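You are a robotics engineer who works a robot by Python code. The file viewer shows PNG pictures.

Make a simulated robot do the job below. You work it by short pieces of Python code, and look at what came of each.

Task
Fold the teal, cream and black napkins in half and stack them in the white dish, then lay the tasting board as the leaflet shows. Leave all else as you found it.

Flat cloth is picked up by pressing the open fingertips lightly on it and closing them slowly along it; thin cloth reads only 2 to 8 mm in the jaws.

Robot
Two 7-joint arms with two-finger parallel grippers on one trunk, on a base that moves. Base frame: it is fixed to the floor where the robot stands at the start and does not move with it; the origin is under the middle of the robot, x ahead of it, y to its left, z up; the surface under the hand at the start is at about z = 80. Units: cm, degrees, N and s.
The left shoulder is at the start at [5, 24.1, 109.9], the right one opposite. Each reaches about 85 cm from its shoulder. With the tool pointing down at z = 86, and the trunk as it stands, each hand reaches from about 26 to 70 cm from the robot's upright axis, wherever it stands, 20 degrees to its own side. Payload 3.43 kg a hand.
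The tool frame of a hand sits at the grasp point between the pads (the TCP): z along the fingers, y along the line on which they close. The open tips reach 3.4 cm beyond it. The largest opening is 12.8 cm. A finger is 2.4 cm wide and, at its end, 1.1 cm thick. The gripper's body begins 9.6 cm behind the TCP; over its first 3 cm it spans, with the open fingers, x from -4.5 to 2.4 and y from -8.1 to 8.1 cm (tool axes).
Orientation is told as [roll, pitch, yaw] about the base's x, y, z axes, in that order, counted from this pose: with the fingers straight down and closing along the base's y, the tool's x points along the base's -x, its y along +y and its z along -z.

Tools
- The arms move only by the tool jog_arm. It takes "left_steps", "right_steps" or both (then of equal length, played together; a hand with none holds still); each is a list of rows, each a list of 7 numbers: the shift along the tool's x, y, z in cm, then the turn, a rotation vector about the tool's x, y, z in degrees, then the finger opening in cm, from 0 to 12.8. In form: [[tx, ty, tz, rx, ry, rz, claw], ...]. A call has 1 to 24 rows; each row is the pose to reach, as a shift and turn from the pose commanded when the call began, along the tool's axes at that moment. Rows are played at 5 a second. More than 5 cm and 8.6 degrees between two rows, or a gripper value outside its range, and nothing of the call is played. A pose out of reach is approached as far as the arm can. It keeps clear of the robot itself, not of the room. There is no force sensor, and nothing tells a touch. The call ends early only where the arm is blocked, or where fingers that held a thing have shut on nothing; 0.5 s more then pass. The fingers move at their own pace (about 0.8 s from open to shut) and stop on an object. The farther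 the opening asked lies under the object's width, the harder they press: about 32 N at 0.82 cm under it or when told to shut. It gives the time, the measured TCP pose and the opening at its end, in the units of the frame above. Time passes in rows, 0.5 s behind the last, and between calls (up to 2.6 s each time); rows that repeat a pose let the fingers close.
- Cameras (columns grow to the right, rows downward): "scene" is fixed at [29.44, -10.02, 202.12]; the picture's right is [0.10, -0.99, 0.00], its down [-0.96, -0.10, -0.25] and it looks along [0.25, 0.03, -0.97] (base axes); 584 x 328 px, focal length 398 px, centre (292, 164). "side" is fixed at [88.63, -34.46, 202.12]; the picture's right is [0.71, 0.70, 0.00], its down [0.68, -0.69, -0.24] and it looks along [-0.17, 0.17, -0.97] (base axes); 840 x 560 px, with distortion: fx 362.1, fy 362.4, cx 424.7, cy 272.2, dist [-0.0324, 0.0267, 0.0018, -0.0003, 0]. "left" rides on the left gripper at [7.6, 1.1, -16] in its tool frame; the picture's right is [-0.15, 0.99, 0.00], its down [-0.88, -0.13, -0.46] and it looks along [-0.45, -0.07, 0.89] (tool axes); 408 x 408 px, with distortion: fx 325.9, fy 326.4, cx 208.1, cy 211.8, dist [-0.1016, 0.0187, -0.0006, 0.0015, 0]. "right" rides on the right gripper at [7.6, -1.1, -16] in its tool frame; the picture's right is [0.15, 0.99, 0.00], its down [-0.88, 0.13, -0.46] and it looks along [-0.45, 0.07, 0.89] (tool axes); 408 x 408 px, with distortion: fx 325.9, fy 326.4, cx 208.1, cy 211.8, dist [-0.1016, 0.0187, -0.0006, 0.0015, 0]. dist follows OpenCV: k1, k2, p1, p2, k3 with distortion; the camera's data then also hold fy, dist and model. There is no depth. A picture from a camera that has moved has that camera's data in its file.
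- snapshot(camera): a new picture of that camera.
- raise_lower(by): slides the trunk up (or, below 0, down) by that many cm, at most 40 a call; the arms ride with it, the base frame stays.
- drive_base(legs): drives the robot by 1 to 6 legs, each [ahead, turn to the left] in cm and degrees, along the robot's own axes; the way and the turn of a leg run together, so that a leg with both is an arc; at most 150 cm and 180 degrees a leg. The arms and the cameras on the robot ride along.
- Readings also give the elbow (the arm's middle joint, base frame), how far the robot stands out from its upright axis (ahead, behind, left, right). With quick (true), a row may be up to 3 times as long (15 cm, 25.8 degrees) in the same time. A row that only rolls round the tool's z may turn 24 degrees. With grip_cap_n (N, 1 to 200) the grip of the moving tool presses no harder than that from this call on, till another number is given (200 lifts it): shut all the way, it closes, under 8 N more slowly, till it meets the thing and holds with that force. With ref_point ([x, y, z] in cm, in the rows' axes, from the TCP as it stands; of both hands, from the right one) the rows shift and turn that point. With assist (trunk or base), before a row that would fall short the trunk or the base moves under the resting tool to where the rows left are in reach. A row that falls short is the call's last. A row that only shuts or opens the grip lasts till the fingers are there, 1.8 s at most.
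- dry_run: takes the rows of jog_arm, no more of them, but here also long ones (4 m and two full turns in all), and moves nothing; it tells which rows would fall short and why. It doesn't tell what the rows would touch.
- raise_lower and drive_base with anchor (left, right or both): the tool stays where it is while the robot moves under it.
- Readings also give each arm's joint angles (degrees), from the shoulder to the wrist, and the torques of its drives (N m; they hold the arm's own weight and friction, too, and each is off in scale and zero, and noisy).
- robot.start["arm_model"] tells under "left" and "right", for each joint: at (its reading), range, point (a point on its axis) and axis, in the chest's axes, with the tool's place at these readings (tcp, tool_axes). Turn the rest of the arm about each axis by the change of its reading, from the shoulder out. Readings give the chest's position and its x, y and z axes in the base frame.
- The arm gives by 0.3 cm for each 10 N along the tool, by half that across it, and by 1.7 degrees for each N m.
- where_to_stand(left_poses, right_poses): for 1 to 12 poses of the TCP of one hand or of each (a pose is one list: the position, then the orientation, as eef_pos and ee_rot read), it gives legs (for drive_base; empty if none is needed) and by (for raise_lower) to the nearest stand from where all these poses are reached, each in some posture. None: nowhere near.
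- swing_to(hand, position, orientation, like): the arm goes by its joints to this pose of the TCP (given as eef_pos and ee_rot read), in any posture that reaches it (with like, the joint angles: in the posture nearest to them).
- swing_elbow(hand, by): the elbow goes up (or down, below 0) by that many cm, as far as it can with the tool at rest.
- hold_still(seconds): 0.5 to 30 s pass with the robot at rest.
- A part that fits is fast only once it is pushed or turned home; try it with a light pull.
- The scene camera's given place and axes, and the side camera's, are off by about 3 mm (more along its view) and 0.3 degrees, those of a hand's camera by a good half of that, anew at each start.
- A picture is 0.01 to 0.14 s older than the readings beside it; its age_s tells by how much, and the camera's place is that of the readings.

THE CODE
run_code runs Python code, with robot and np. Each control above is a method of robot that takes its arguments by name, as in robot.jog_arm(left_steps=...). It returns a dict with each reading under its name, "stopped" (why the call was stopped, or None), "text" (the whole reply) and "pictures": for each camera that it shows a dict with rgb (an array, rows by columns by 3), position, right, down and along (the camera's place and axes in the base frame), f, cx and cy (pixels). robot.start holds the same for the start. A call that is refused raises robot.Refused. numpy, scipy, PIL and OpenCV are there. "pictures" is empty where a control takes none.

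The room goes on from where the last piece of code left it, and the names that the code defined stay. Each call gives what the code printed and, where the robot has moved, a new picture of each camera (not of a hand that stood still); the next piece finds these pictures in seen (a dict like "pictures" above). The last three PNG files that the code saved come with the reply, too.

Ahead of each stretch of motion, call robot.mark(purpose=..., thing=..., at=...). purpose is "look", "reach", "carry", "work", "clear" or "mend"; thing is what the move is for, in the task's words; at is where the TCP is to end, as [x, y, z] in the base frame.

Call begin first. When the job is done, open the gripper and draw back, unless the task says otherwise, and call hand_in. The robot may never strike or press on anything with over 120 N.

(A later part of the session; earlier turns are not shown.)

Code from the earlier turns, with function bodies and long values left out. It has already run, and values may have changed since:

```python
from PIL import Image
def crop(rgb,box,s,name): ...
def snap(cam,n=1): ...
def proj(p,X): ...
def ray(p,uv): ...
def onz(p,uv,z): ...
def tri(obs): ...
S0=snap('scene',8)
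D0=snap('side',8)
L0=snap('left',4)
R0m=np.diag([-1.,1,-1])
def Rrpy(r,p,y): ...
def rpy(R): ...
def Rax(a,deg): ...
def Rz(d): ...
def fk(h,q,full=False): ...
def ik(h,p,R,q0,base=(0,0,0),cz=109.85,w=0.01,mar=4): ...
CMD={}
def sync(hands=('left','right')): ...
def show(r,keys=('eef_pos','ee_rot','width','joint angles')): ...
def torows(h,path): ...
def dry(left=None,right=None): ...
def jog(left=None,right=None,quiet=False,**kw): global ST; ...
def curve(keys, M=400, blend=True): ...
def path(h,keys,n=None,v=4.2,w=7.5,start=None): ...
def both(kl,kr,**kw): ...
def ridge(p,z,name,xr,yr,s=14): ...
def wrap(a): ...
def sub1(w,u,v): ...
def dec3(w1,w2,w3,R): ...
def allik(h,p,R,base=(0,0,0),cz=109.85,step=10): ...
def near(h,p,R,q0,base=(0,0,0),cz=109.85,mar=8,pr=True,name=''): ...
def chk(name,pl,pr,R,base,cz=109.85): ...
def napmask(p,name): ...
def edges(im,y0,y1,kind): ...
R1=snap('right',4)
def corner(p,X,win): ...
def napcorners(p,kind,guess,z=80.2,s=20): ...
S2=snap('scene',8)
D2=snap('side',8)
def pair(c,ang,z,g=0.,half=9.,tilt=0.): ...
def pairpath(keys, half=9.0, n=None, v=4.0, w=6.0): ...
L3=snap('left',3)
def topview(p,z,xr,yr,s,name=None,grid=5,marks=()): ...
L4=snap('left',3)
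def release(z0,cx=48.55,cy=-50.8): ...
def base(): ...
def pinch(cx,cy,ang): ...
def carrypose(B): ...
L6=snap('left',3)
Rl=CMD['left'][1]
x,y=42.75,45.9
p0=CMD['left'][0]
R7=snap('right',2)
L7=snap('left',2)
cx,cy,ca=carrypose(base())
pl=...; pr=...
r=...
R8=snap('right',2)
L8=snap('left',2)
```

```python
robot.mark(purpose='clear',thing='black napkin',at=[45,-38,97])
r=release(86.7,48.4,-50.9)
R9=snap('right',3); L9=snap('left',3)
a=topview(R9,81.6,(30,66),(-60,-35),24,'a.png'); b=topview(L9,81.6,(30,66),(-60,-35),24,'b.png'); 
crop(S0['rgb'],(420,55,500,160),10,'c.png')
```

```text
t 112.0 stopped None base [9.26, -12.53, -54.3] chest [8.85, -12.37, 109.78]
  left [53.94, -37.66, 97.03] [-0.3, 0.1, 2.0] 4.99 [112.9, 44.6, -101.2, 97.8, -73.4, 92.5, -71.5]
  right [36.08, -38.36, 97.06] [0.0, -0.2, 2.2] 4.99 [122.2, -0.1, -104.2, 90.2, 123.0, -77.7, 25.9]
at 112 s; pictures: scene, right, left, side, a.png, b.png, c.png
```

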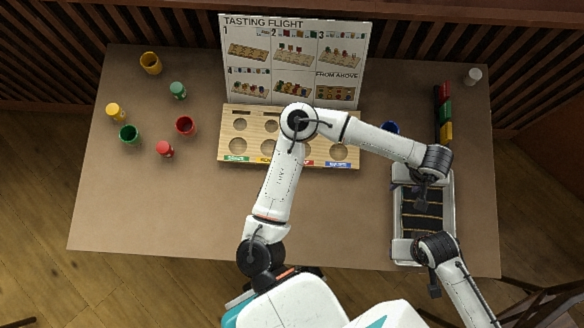

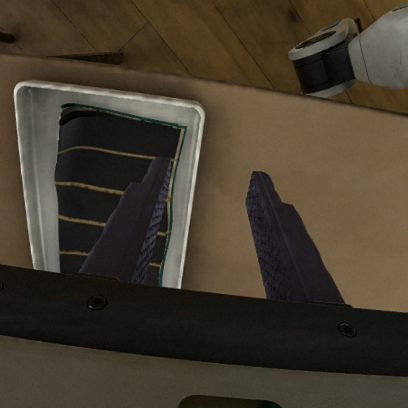

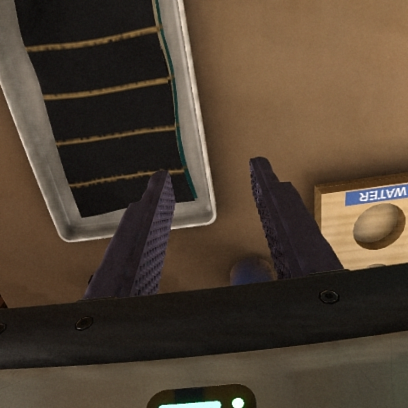

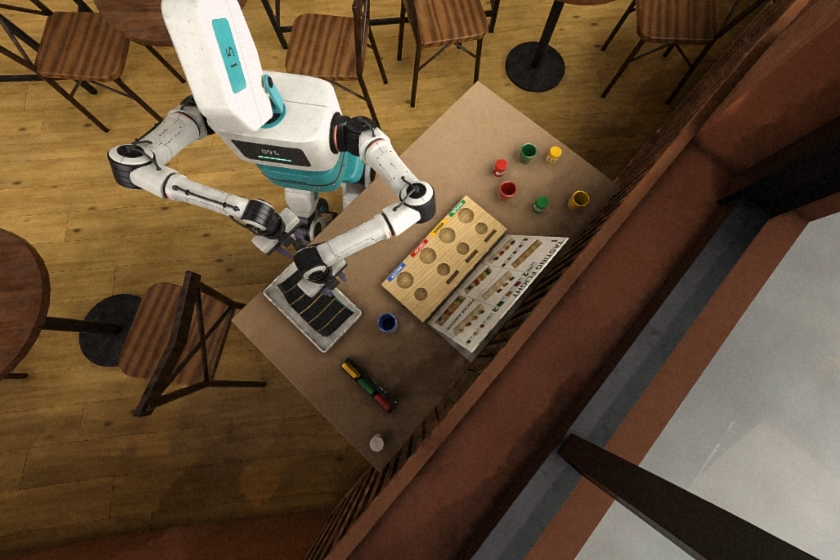

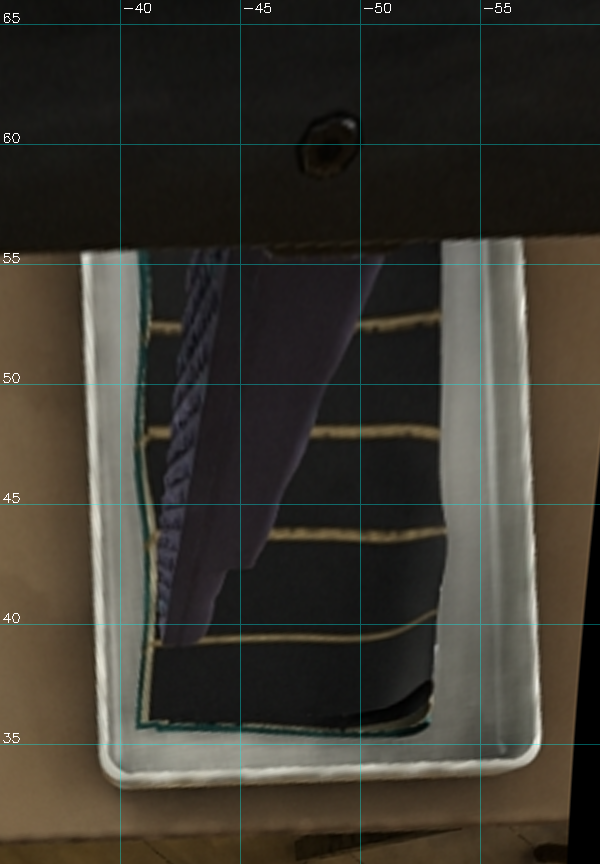

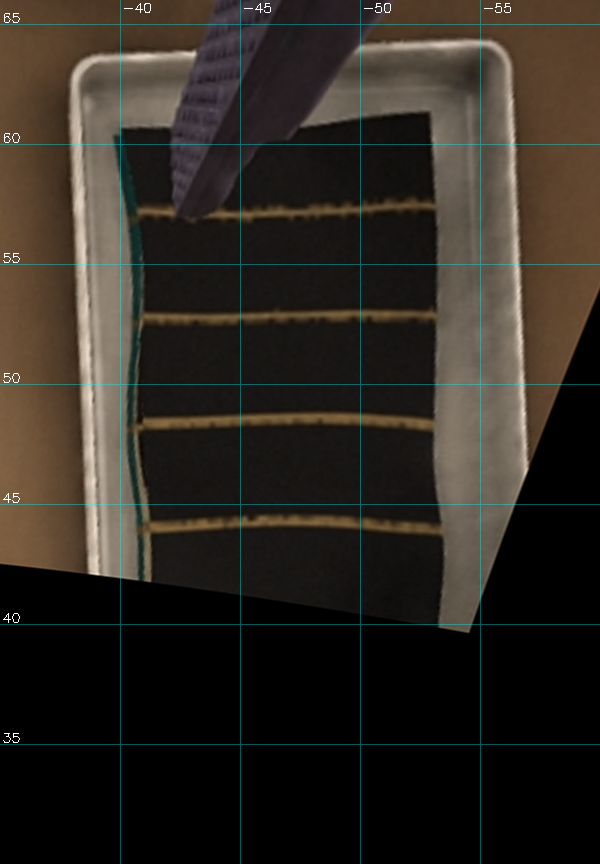

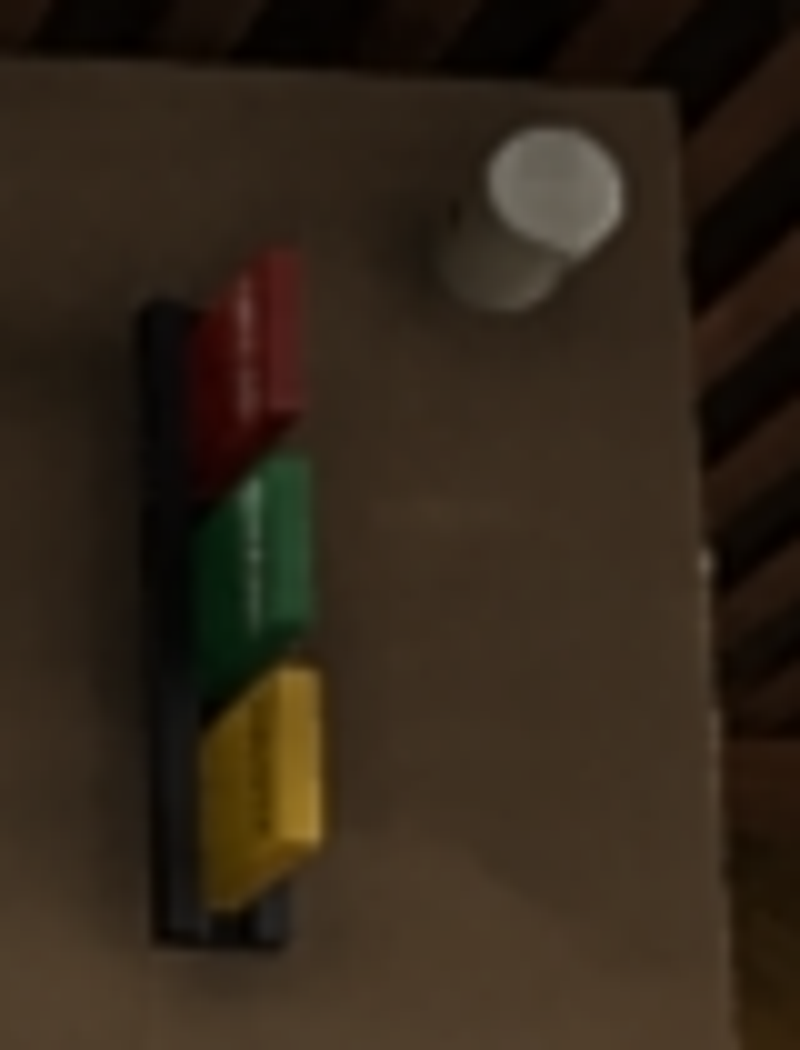

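```python
def gam(rgb,g=0.55): return (255*(rgb/255.)**g).astype(np.uint8)
crop(gam(R9['rgb']),(20,70,200,250),6,'a.png')
D=snap('side',6); crop(gam(D['rgb']),(255,250,370,360),9,'b.png')
crop(gam(R8['rgb']),(170,80,390,260),5,'c.png')
```

```text
at 112 s; pictures: a.png, b.png, c.png
```

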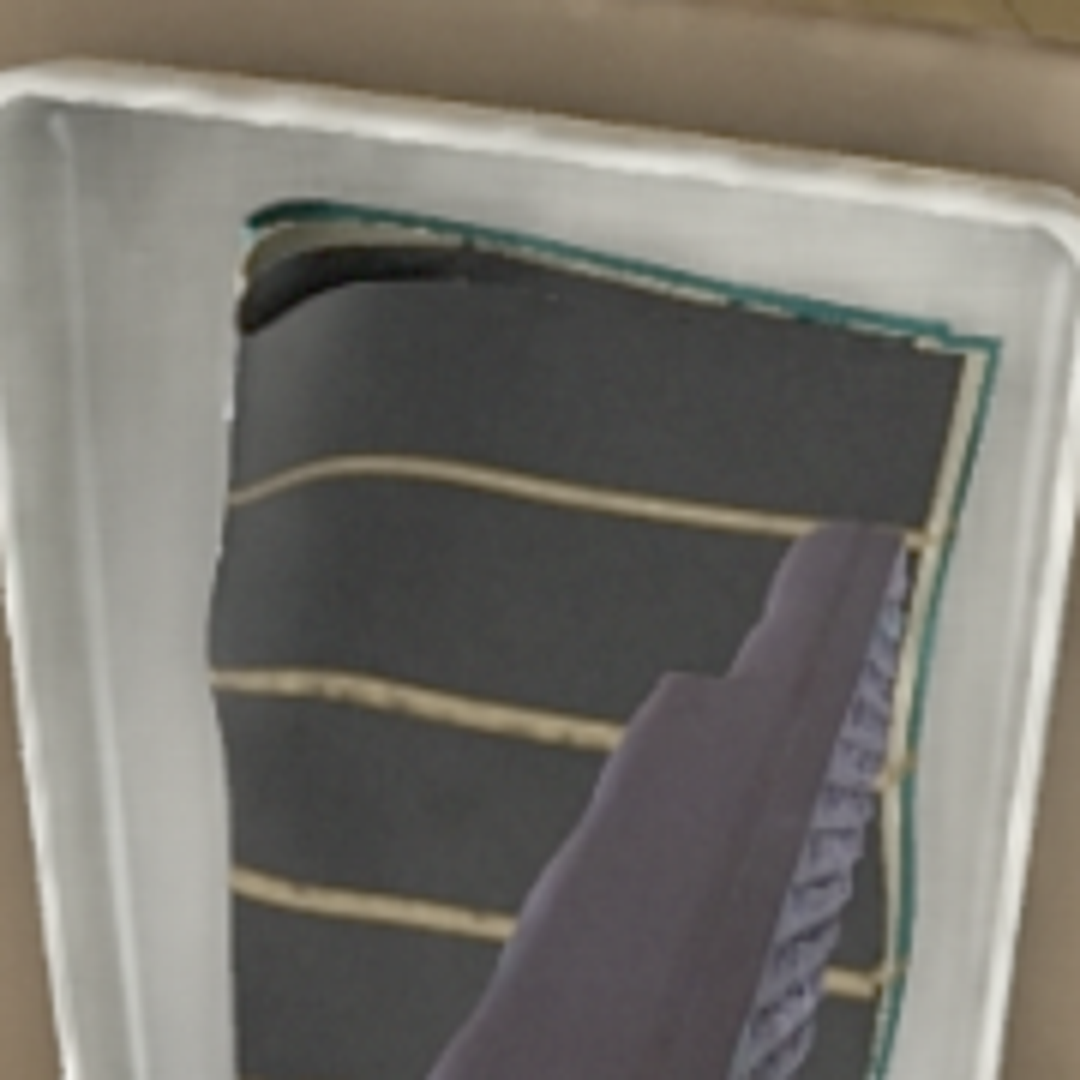

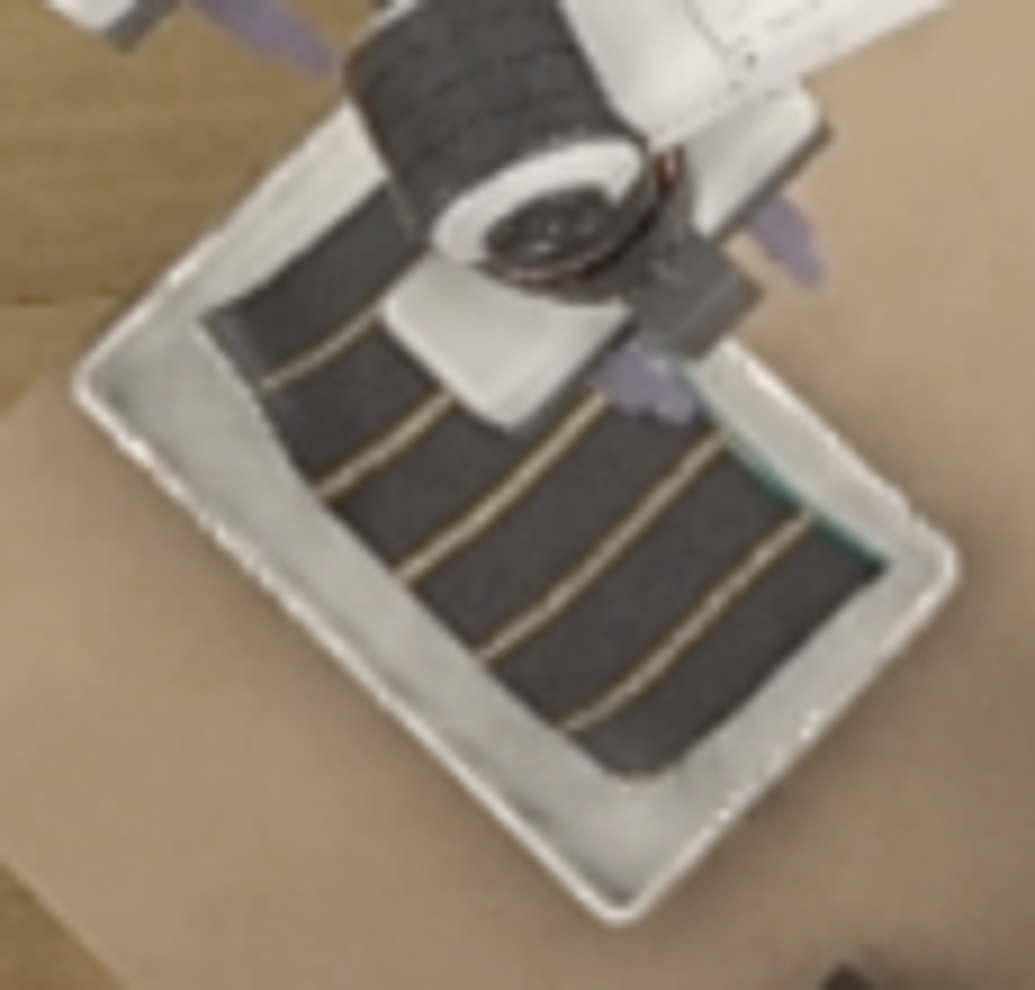

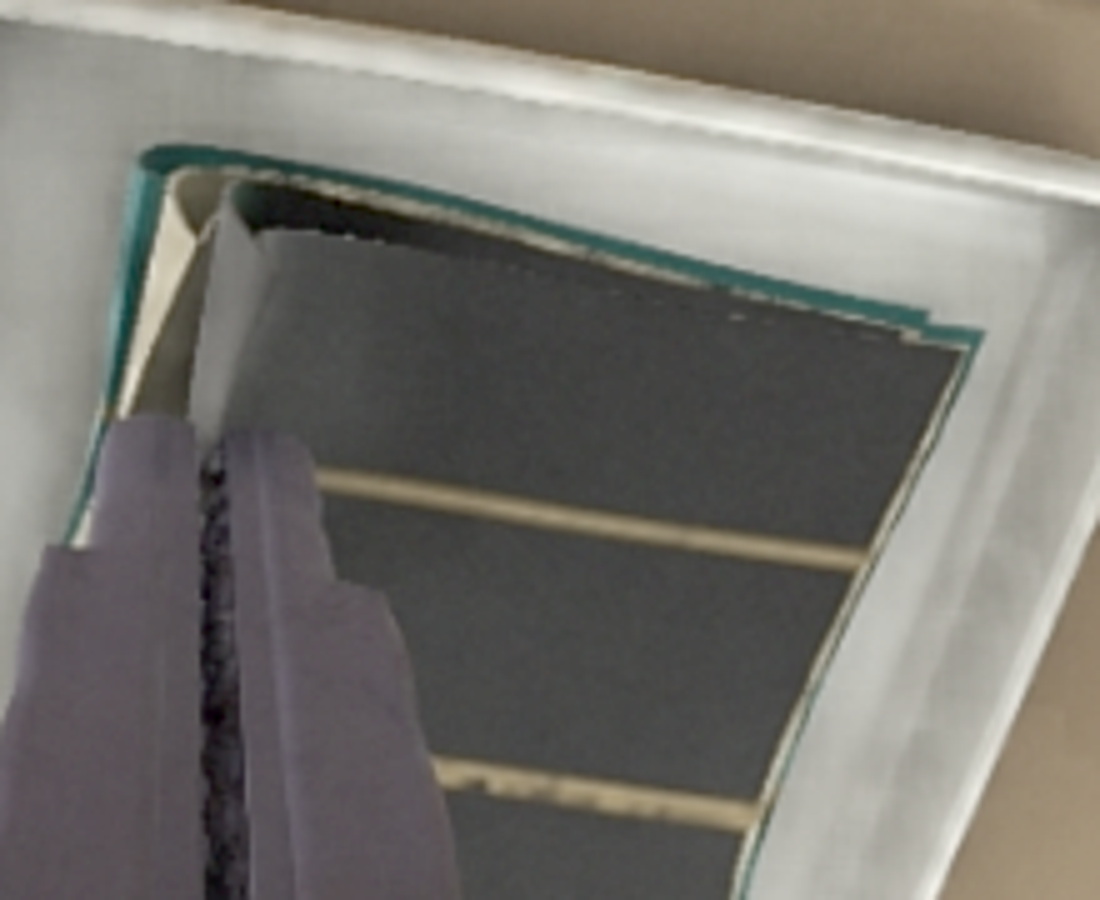

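```python
def corr(p,dx,dy):
    q=dict(p); q['position']=p['position']+[dx,dy,0]; return q
Dc=corr(D,0.3,-0.3)
def px(box,s,u,v): return np.array([box[0]+u/s-0.5,box[1]+v/s-0.5])
for a,b in (((243,335),(200,318)),((232,500),(260,387)),((213,680),(315,495)),((232,877),(400,578))):
    X,e=tri([(R9,px((20,70),6,*a)),(Dc,px((255,250),9,*b))]); print(X.round(2),e)
```

```text
[ 36.71 -51.6   84.86] [array([-0.4, -0.2]), array([ 0.1, -0. ])]
[ 39.75 -52.06  83.75] [array([1.6, 0.6]), array([-0.5,  0.2])]
[ 43.72 -53.35  82.05] [array([-0.2, -0.1]), array([ 0.1, -0. ])]
[ 48.07 -53.33  81.34] [array([0.5, 0.1]), array([-0.2,  0.1])]
at 112 s; pictures: none, as the robot has not moved
```

```python
def mosaic(ims,name,axis=1):
    Image.fromarray(np.concatenate(ims,axis)).save(name)
def tv(p,z,xr,yr,s,grid=1,marks=(),g=1):
    q=dict(p); 
    if g!=1: q['rgb']=gam(p['rgb'],g)
    topview(q,z,xr,yr,s,'/tmp/_t.png',grid,marks); return np.array(Image.open('/tmp/_t.png'))
z=83
mosaic([tv(p,z,(57,75),(-29,-14),30) for p in (R1,L4,L9)],'a.png')
mosaic([tv(p,z,(56,72),(5,20),30) for p in (L0,L3,L6)],'b.png')
mosaic([tv(p,z,(56,82),(-29,20),24,grid=2) for p in (corr(S0,-0.42,0.28),corr(D0,0.3,-0.28))],'c.png',0)
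```

```text
at 112 s; pictures: b.png, _t.png, c.png
```

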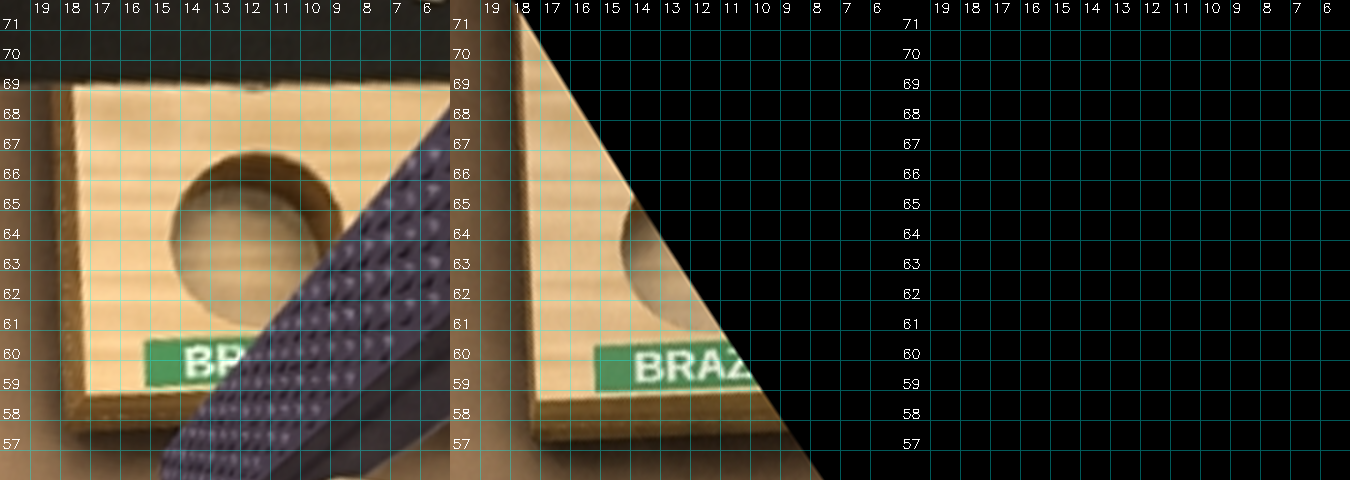

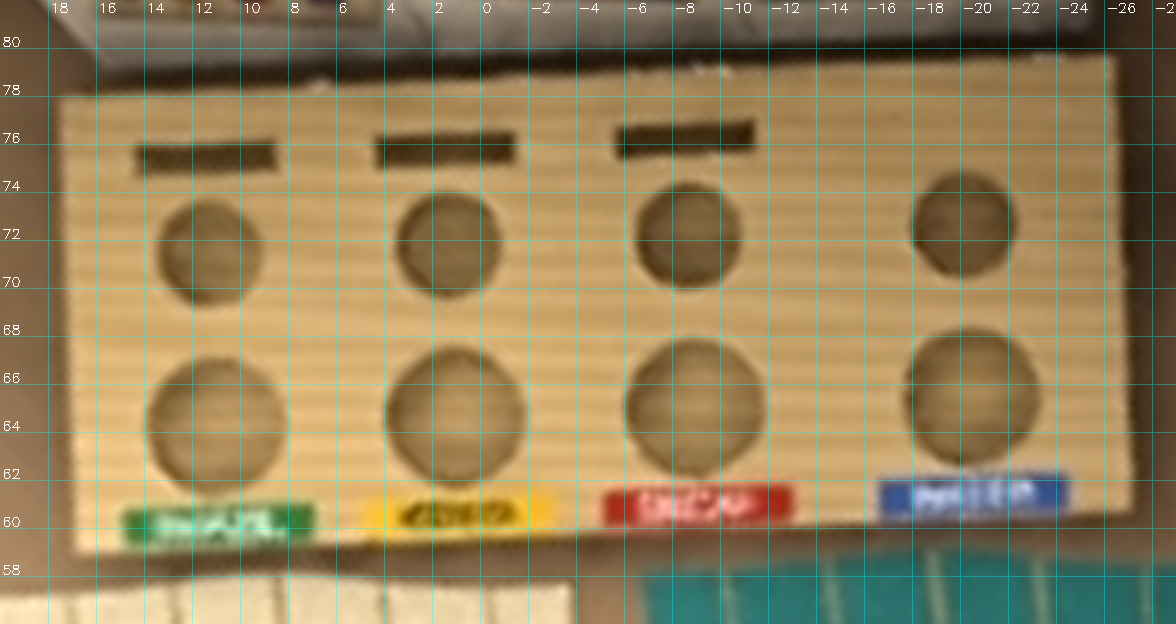

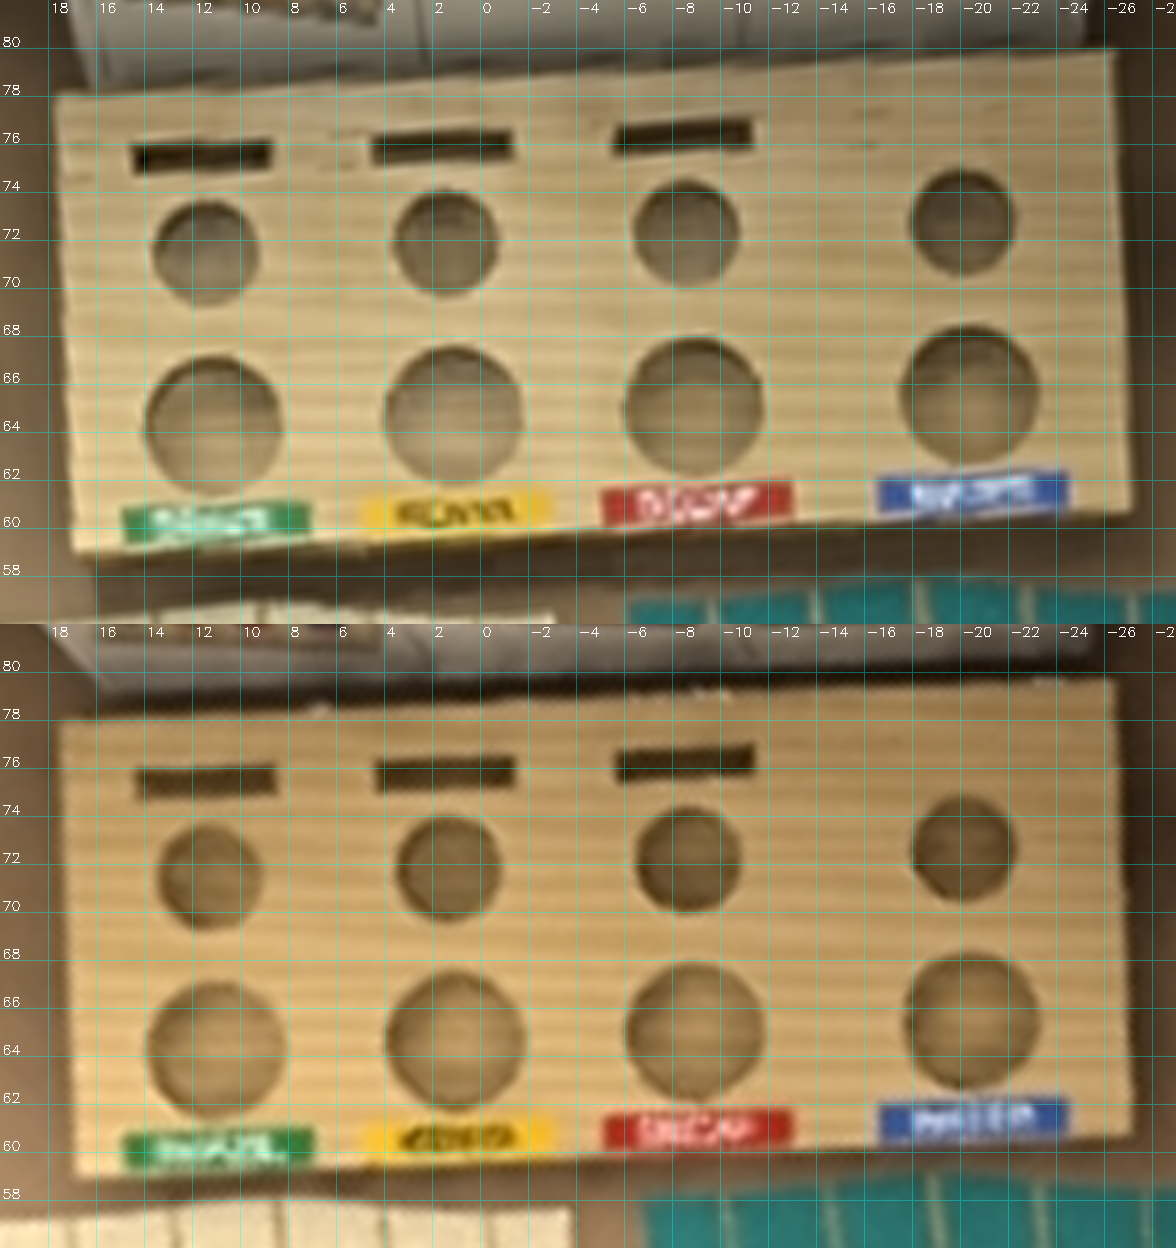

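```python
robot.mark(purpose='work',thing='black napkin',at=[37.8,-52.3,84.6])
R2d=Rrpy(0,0,2)
p1=path('right',[([36.5,-45.5,92,],R2d,1.3),([37.7,-48.6,87.6],R2d,0)],v=3.5)
p2=[([37.8,y,z+3.4],R2d,0) for y,z in ((-49.0,83.2),(-49.7,82.7),(-50.5,82.35),(-51.3,82.05),(-51.9,81.75),(-52.2,81.4),(-52.3,81.1),(-52.3,81.0),(-52.3,81.0),(-52.3,81.6),(-52.2,83.2),(-51.5,86),(-50,89),(-48,91.5),(-46.5,92.8))]
pr=p1+p2
print(len(pr)); r=dry(right=pr)
if 'every row' in r['text']: r=jog(right=pr)
R10=snap('right',3); D=snap('side',6)
crop(gam(R10['rgb']),(80,60,300,280),5,'a.png'); crop(gam(D['rgb']),(255,250,370,360),9,'b.png')
```

```text
21
DRY: every row is in reach
t 116.7 stopped None base [9.26, -12.53, -54.2] chest [8.86, -12.38, 109.86]
  left [53.95, -37.72, 97.01] [-0.2, 0.1, 2.0] 4.99 [112.8, 44.5, -101.3, 97.6, -73.4, 92.5, -71.7]
  right [37.78, -46.49, 96.2] [-0.2, 0.1, 2.3] 0.0 [117.8, 2.6, -108.0, 79.8, 120.5, -80.5, 13.4]
at 117 s; pictures: scene, right, side, a.png, b.png
```

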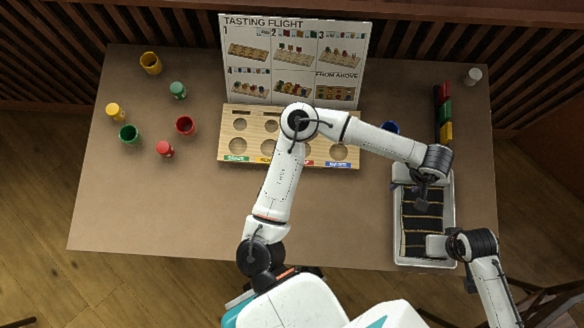

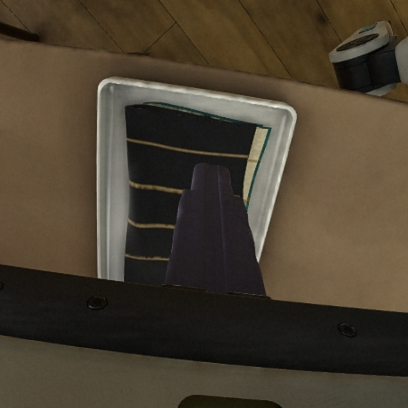

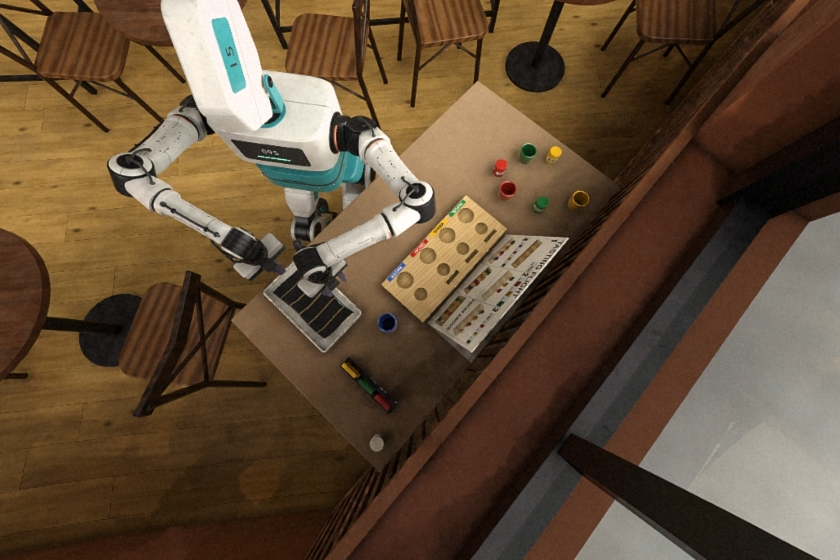

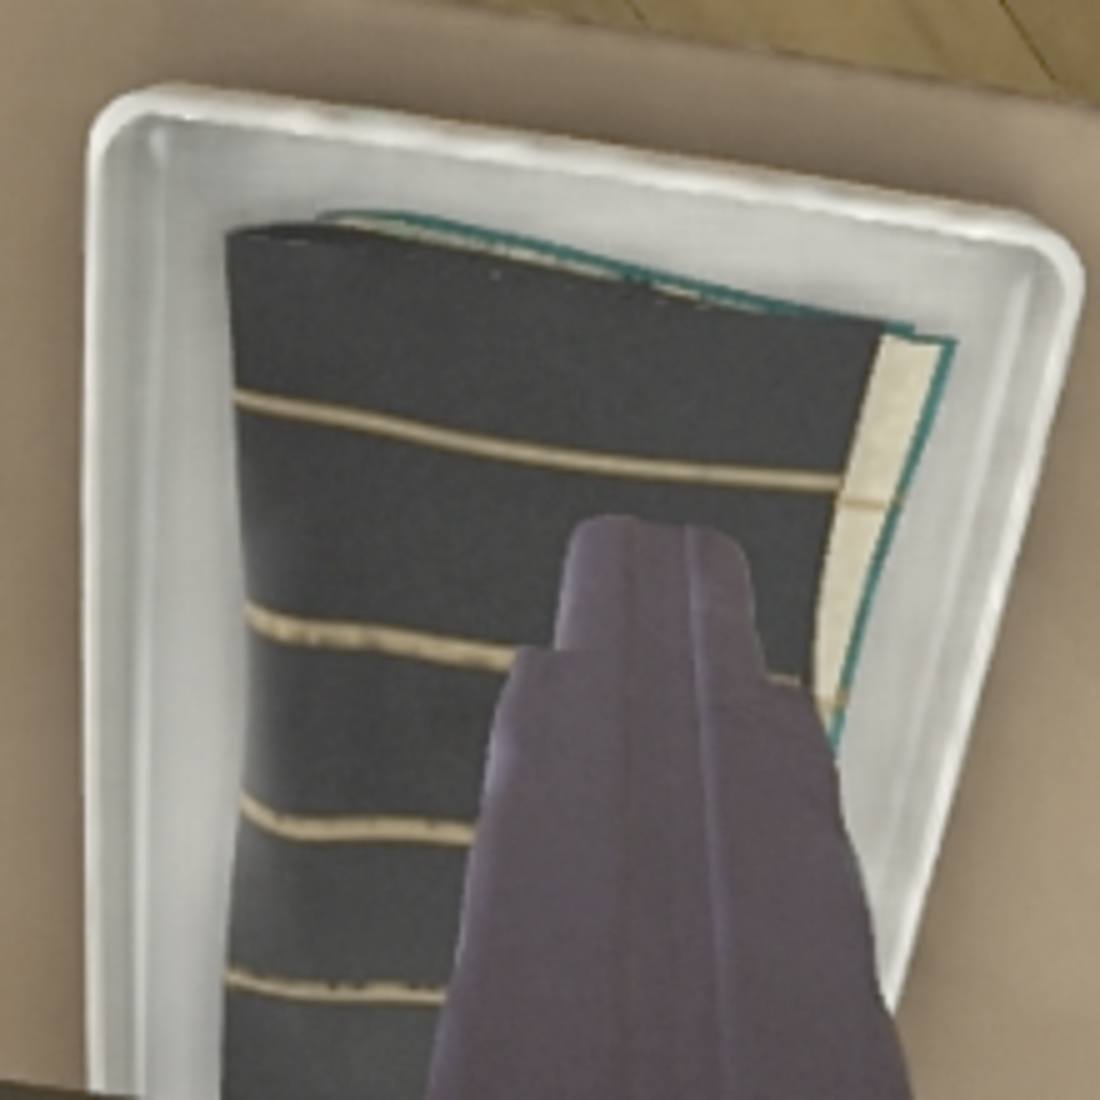

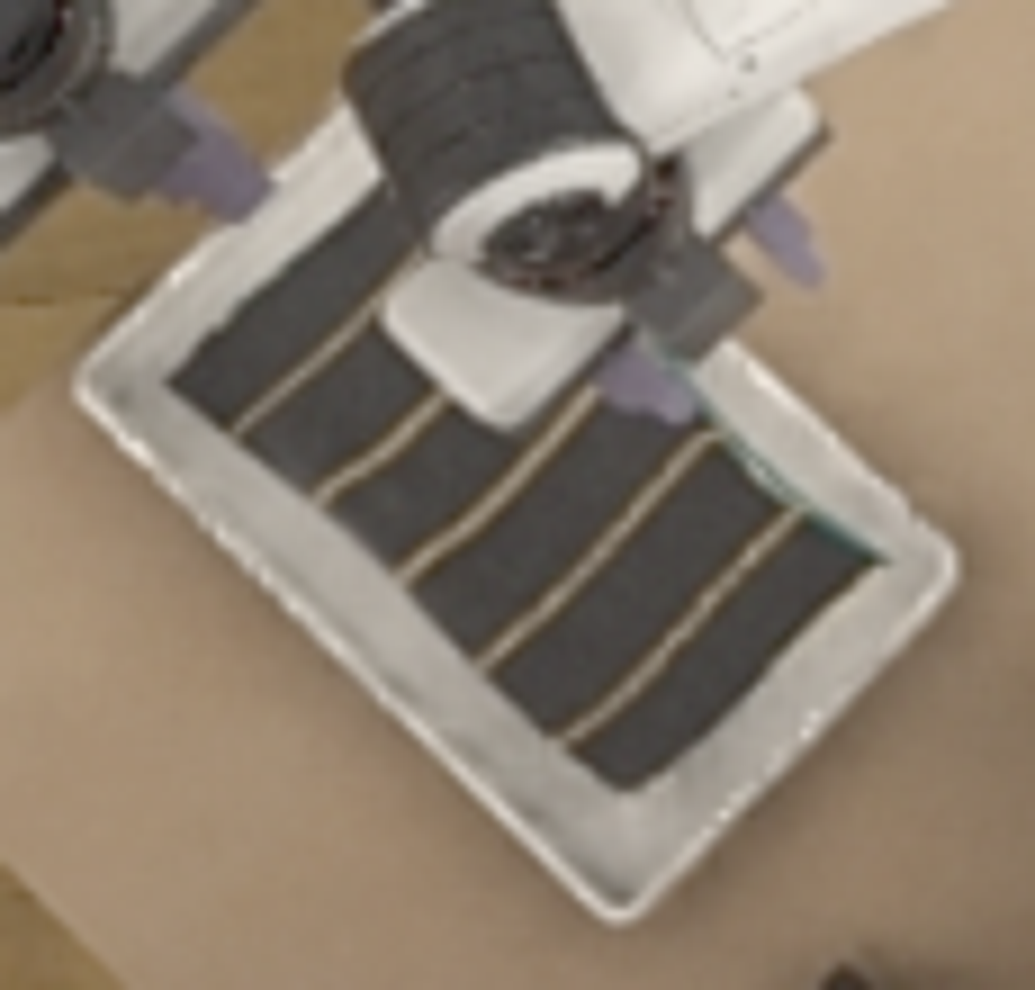

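```python
Dc=corr(D,0.3,-0.3)
for a,b in (((227,233),(163,383)),((236,395),(232,432)),((247,612),(316,498)),((243,800),(398,585)),((226,977),(480,665))):
    X,e=tri([(R10,px((80,60),5,*a)),(Dc,px((255,250),9,*b))]); print(X.round(2),e)
Sc=corr(S2,-0.42,0.28); Dc=corr(D2,0.3,-0.28); S0c=corr(S0,-0.42,0.28); D0c=corr(D0,0.3,-0.28)
print('leaflet top left',tri([(S0c,px((210,5),8,62,72)),(D0c,px((370,120),5,995,590))]))
print('leaflet top right',tri([(S0c,px((210,5),8,1298,138)),(D0c,px((370,120),5,510,1165))]))
print('leaflet bottom',onz(D0c,px((370,120),5,290,1015),80),onz(D0c,px((370,120),5,680,575),80))
print('white top',tri([(S0c,px((420,55),10,556,192)),(D0c,px((320,330),8,455,910))]))
for n,a,b in (('yellow near top',(298,848),(178,278)),('yellow far top',(297,664),(285,375)),('green near',(293,625),(312,400)),('green far',(291,456),(415,508)),('red near',(285,412),(443,535)),('red far',(281,247),(547,638))):
    print(n,tri([(S0c,px((420,55),10,*a)),(D0c,px((320,330),8,*b))])[0].round(2))
crop(gam(S2['rgb'],0.75),(95,40,215,170),8,'a.png'); crop(gam(D2['rgb'],0.75),(480,130,600,230),9,'b.png'); topview(R10,81.3,(30,60),(-60,-35),24,'c.png')
```

```text
[ 36.25 -54.67  81.79] [array([-0.1, -0. ]), array([0., 0.])]
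[ 39.36 -54.23  81.35] [array([1.1, 0.2]), array([-0.3,  0.2])]
[ 43.67 -53.58  81.66] [array([1. , 0.1]), array([-0.3,  0.2])]
[ 48.22 -53.51  81.3 ] [array([-0., -0.]), array([0., 0.])]
[ 52.72 -53.4   81.58] [array([1. , 0.1]), array([-0.3,  0.3])]
leaflet top left (array([ 94.36604143,  17.61685849, 106.40774062]), [array([0.6, 0.5]), array([ 0.7, -0.4])])
leaflet top right (array([ 96.08579863, -24.73148087, 106.7005793 ]), [array([0.2, 0.1]), array([ 0.2, -0.1])])
leaflet bottom [ 80.80903003 -25.09848546  80.        ] [78.90723765 16.76577437 80.        ]
white top (array([ 95.28151685, -61.91467157,  85.73790142]), [array([-0.3, -0.1]), array([-0.3,  0.2])])
yellow near top [ 71.44 -53.22  87.57]
yellow far top [ 77.04 -52.74  88.44]
green near [ 78.41 -52.69  88.2 ]
green far [ 84.02 -52.64  88.15]
red near [ 85.49 -52.53  88.1 ]
red far [ 90.88 -52.26  88.48]
at 117 s; pictures: a.png, b.png, c.png
```

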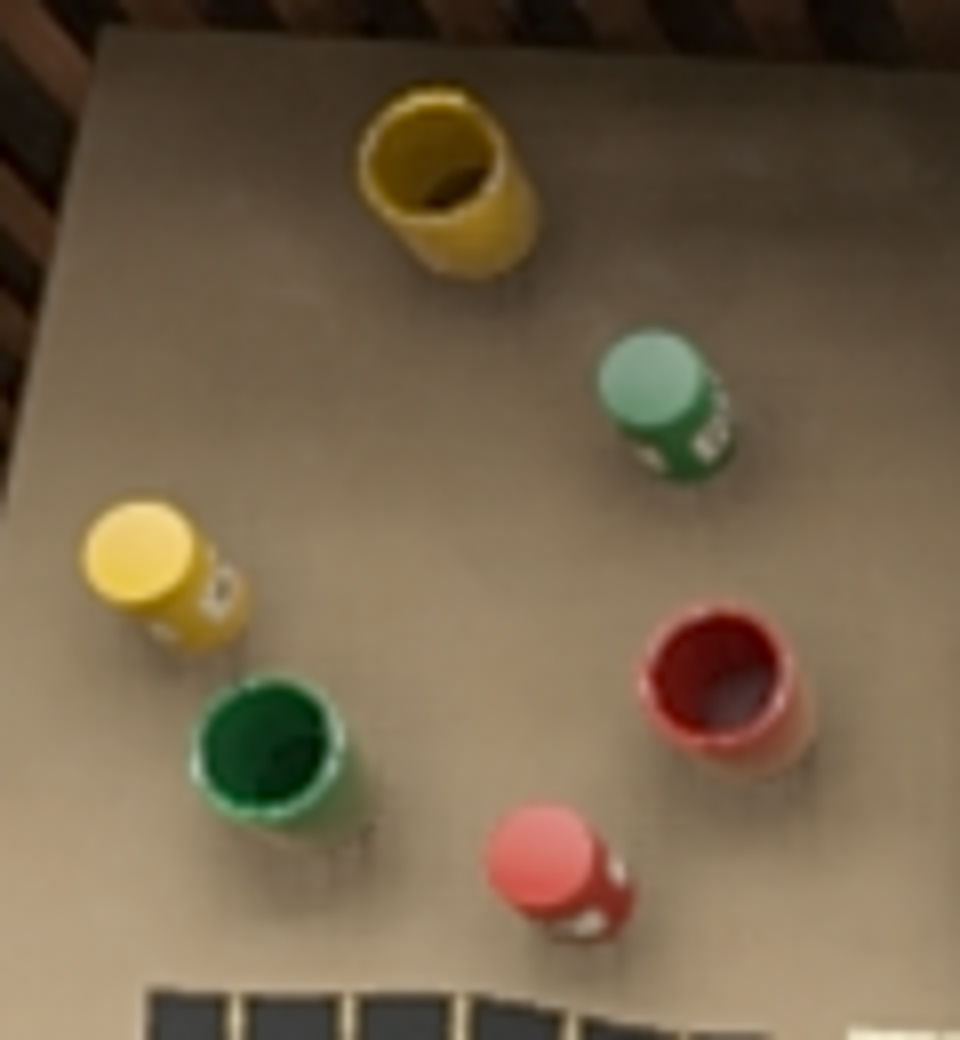

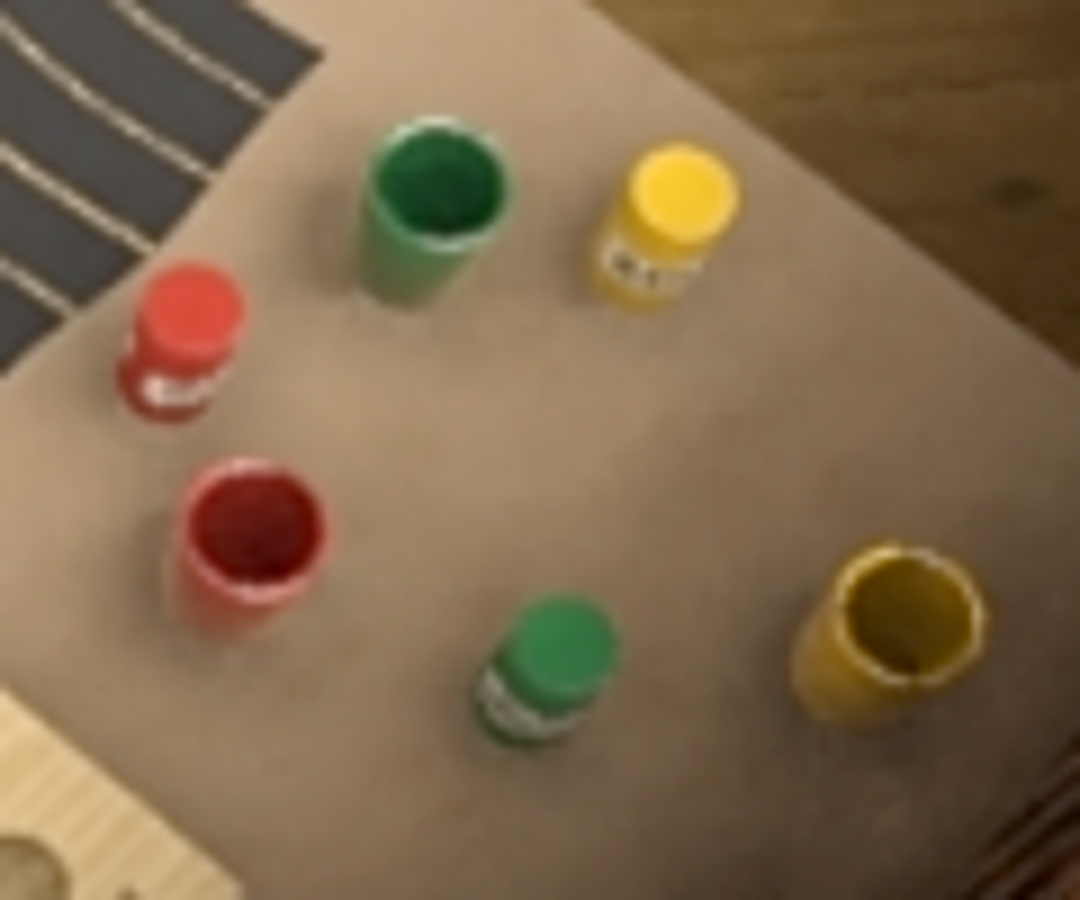

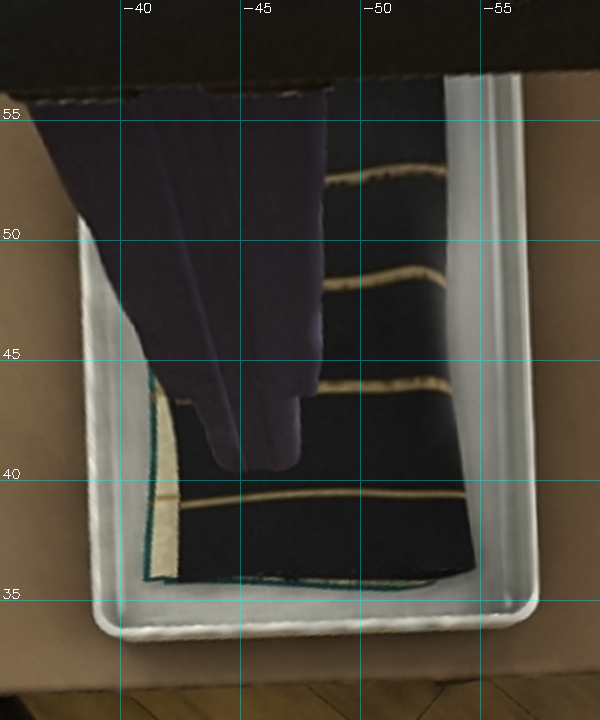

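```python
OBJ={}
for n,a,b in (('yellow cup',(432,157),(912,615)),('green jar',(651,379),(565,645)),('yellow jar',(139,552),(684,192)),('red cup',(717,674),(255,527)),('green cup',(268,747),(440,182)),('red jar',(540,856),(192,310))):
    X,e=tri([(Sc,px((95,40),8,*a)),(Dc,px((480,130),9,*b))]); OBJ[n]=X; print(n,X.round(2),e)
OBJ['blue cup']=tri([(S0c,proj(S0,[75.7,-36.8,80])),(D0c,proj(D0,[70.5,-34.4,80]))])[0]; print(OBJ['blue cup'])
def Rt(az,tilt,top=False):
    # fingers point toward azimuth az, tilted from straight down; camera beneath (or on top)
    R=Rz(az)@Rax([0,1,0],-tilt)@R0m
    return R@Rz(180) if top else R
print(Rt(0,40).round(2))
B0=base()
for turn,fw in ((76,3.2),(80,2.8),(85,2.0)):
  h=B0[2]+turn; Bn=(B0[0]+fw*np.cos(np.radians(h)),B0[1]+fw*np.sin(np.radians(h)),h); print(np.round(Bn,1))
  for tilt in (38,):
    for n,p,az,t in (('yellow',[73.5,-53,86.5],2,tilt),('red',[87.5,-52.4,86.5],2,tilt),('red up',[87.5,-52.4,92],2,tilt),('gslot',[75.4,10.8,86.8],92,tilt),('gslot up',[75.4,10.8,92],92,tilt),('rslot',[76.2,-9.2,86.8],92,tilt),('white',[94.6,-61.6,84.5],-23,52),('white pl',[72.3,-20,85.5],12,52)):
        near('right',p,Rt(az,t),np.array([85,45,-95,70,90,-55,0]),Bn,name=n)
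```

```text
yellow cup [89.35 43.21 85.94] [array([0.3, 0.2]), array([ 0.2, -0.1])]
green jar [80.51 32.57 86.14] [array([0.3, 0.2]), array([ 0.3, -0.2])]
yellow jar [71.22 51.25 86.07] [array([0.2, 0.1]), array([ 0.1, -0.1])]
red cup [68.6  27.93 85.95] [array([0.2, 0.1]), array([ 0.2, -0.1])]
green cup [63.88 44.66 85.97] [array([0., 0.]), array([ 0., -0.])]
red jar [60.59 33.33 86.  ] [array([0.3, 0.2]), array([ 0.2, -0.1])]
[ 72.06458429 -34.6769929   88.46813923]
[[-0.77  0.    0.64]
 [ 0.    1.    0.  ]
 [-0.64  0.   -0.77]]
[ 11.8 -11.2  21.8]
yellow right d=40.3 [  91  106 -100  105   71  -47   27] mg 39 elbow [ 31. -62. 109.]
red right d=52.3 [ 89  80 -99  70  84 -44  14] mg 48 elbow [ 44. -57. 109.]
red up right d=52.1 [ 87  81 -85  71  81 -55  12] mg 60 elbow [ 43. -57. 110.]
gslot right d=57.9 [ 82  15 -82  45 107 -61 -48] mg 38 elbow [ 56. -26. 106.]
gslot up right d=57.7 [ 87  15 -80  46 107 -66 -45] mg 38 elbow [ 56. -26. 109.]
rslot right d=52.1 [ 80  47 -82  71 114 -64 -55] mg 50 elbow [ 54. -43. 106.]
white right d=57.8 [ 78  67 -97  46  61 -30  48] mg 44 elbow [ 49. -52. 107.]
white pl right d=31.3 [ 72  67 -90 126  21 -68  85] mg 18 elbow [ 48. -53. 106.]
[ 11.4 -11.2  25.8]
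yellow right d=40.1 [  92  112 -100  106   72  -46   24] mg 35 elbow [ 30. -62. 109.]
red right d=51.8 [ 87  86 -96  72  85 -44  13] mg 51 elbow [ 43. -57. 109.]
red up right d=51.6 [ 75  87 -72  72  81 -55  11] mg 60 elbow [ 43. -57. 109.]
gslot right d=56.6 [ 81  22 -81  52 105 -61 -44] mg 45 elbow [ 57. -27. 106.]
gslot up right d=56.4 [ 86  23 -79  53 105 -65 -41] mg 46 elbow [ 57. -27. 108.]
rslot right d=51.0 [ 78  54 -80  74 113 -64 -54] mg 51 elbow [ 54. -44. 106.]
white right d=57.3 [ 75  73 -93  48  61 -30  48] mg 46 elbow [ 49. -52. 107.]
white pl right d=30.2 [ 66  74 -85 128  21 -68  85] mg 16 elbow [ 48. -53. 106.]
[ 10.6 -11.4  30.8]
yellow right d=40.1 [ 84 119 -96 106  76 -42  23] mg 28 elbow [ 30. -60. 111.]
red right d=51.6 [  98   93 -106   72   85  -44   11] mg 41 elbow [ 43. -56. 109.]
red up right d=51.4 [ 111   94 -107   73   82  -55   10] mg 40 elbow [ 43. -56. 109.]
gslot right d=55.3 [ 80  31 -79  58 104 -60 -41] mg 54 elbow [ 58. -28. 105.]
gslot up right d=55.1 [ 87  32 -83  59 108 -63 -39] mg 52 elbow [ 58. -28. 109.]
rslot right d=50.0 [ 81  62 -85  78 117 -61 -55] mg 47 elbow [ 55. -44. 108.]
white right d=57.1 [  78   80 -100   49   64  -27   49] mg 47 elbow [ 49. -52. 108.]
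white pl right d=29.2 [  79   81 -101  131   20  -66   90] mg 13 elbow [ 48. -52. 108.]
at 117 s; pictures: none, as the robot has not moved
```

```python
robot.mark(purpose='reach',thing='yellow card of the tasting board',at=[73.8,-53,87.4])
ST=robot.drive_base(legs=[[0,78],[2.6,0]]); show(ST); sync(); print(base())
Ry=Rt(2,22)
gy=np.array([73.8,-52.97,87.4])
pr=path('right',[([50,-22,99],Rt(40,12),3),([66,-49,97],Rt(5,21),4.5),(gy-7*Ry[:,2],Ry,4.5)],v=4.6)
print(len(pr)); r=dry(right=pr)
S=snap('scene',4); topview(S,85,(10,40),(-45,15),16,'a.png')
```

```text
t 121.1 stopped None base [10.84, -11.38, 23.7] chest [11.2, -11.29, 109.86]
  left [45.22, 27.64, 96.97] [-0.2, 0.1, 80.1] 4.99 [112.7, 44.5, -101.2, 97.6, -73.4, 92.6, -71.6]
  right [50.58, 10.05, 96.16] [0.0, 0.1, 80.4] 0.0 [117.6, 2.6, -107.9, 79.5, 120.5, -80.6, 13.2]
(11.2, -11.29, 23.7)
17
DRY: every row is in reach
at 121 s; pictures: scene, right, left, side, a.png
```

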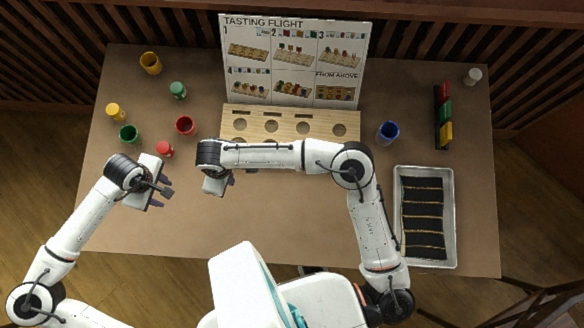

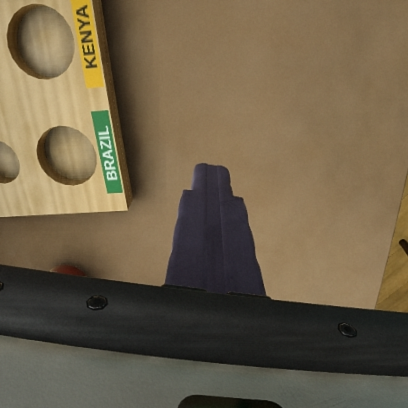

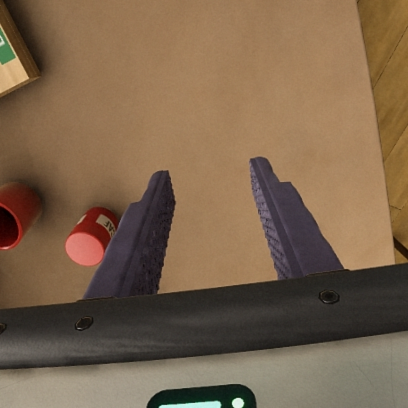

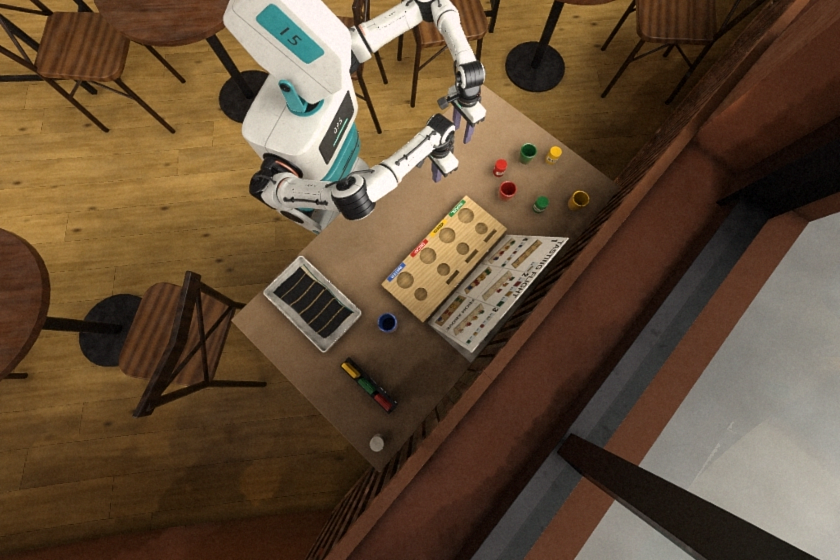

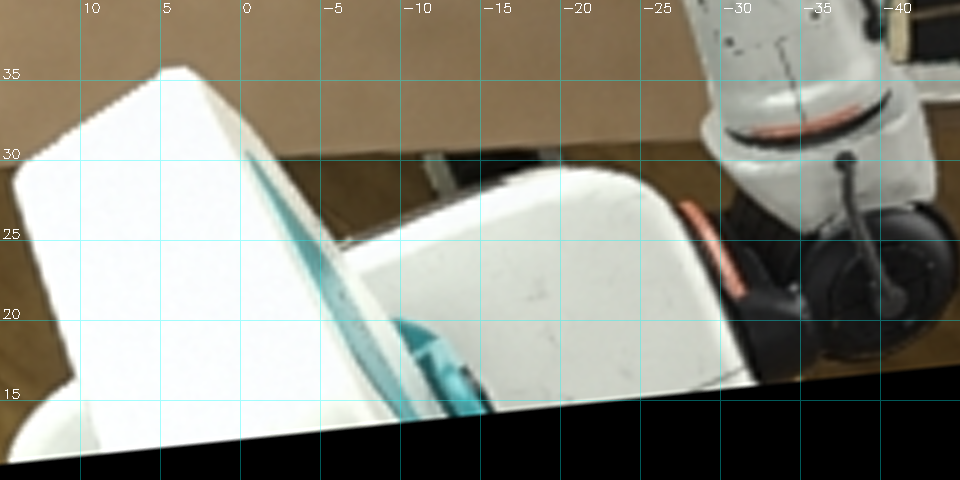

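```python
R11=snap('right',3); L11=snap('left',3)
r=jog(right=pr)
R12=snap('right',4); crop(gam(R12['rgb'],0.7),(60,0,360,300),4,'a.png'); print(r['right_elbow'])
```

```text
t 124.8 stopped None base [10.85, -11.38, 23.7] chest [11.17, -11.31, 109.77]
  left [45.19, 27.63, 97.01] [-0.2, 0.1, 80.1] 4.99 [112.8, 44.5, -101.2, 97.6, -73.3, 92.7, -71.6]
  right [71.16, -53.07, 93.9] [0.1, -22.0, 2.2] 4.41 [129.9, 102.4, -110.7, 97.0, 78.0, -88.0, 15.8]
[34.8, -60.8, 106.1]
at 125 s; pictures: scene, right, side, a.png
```

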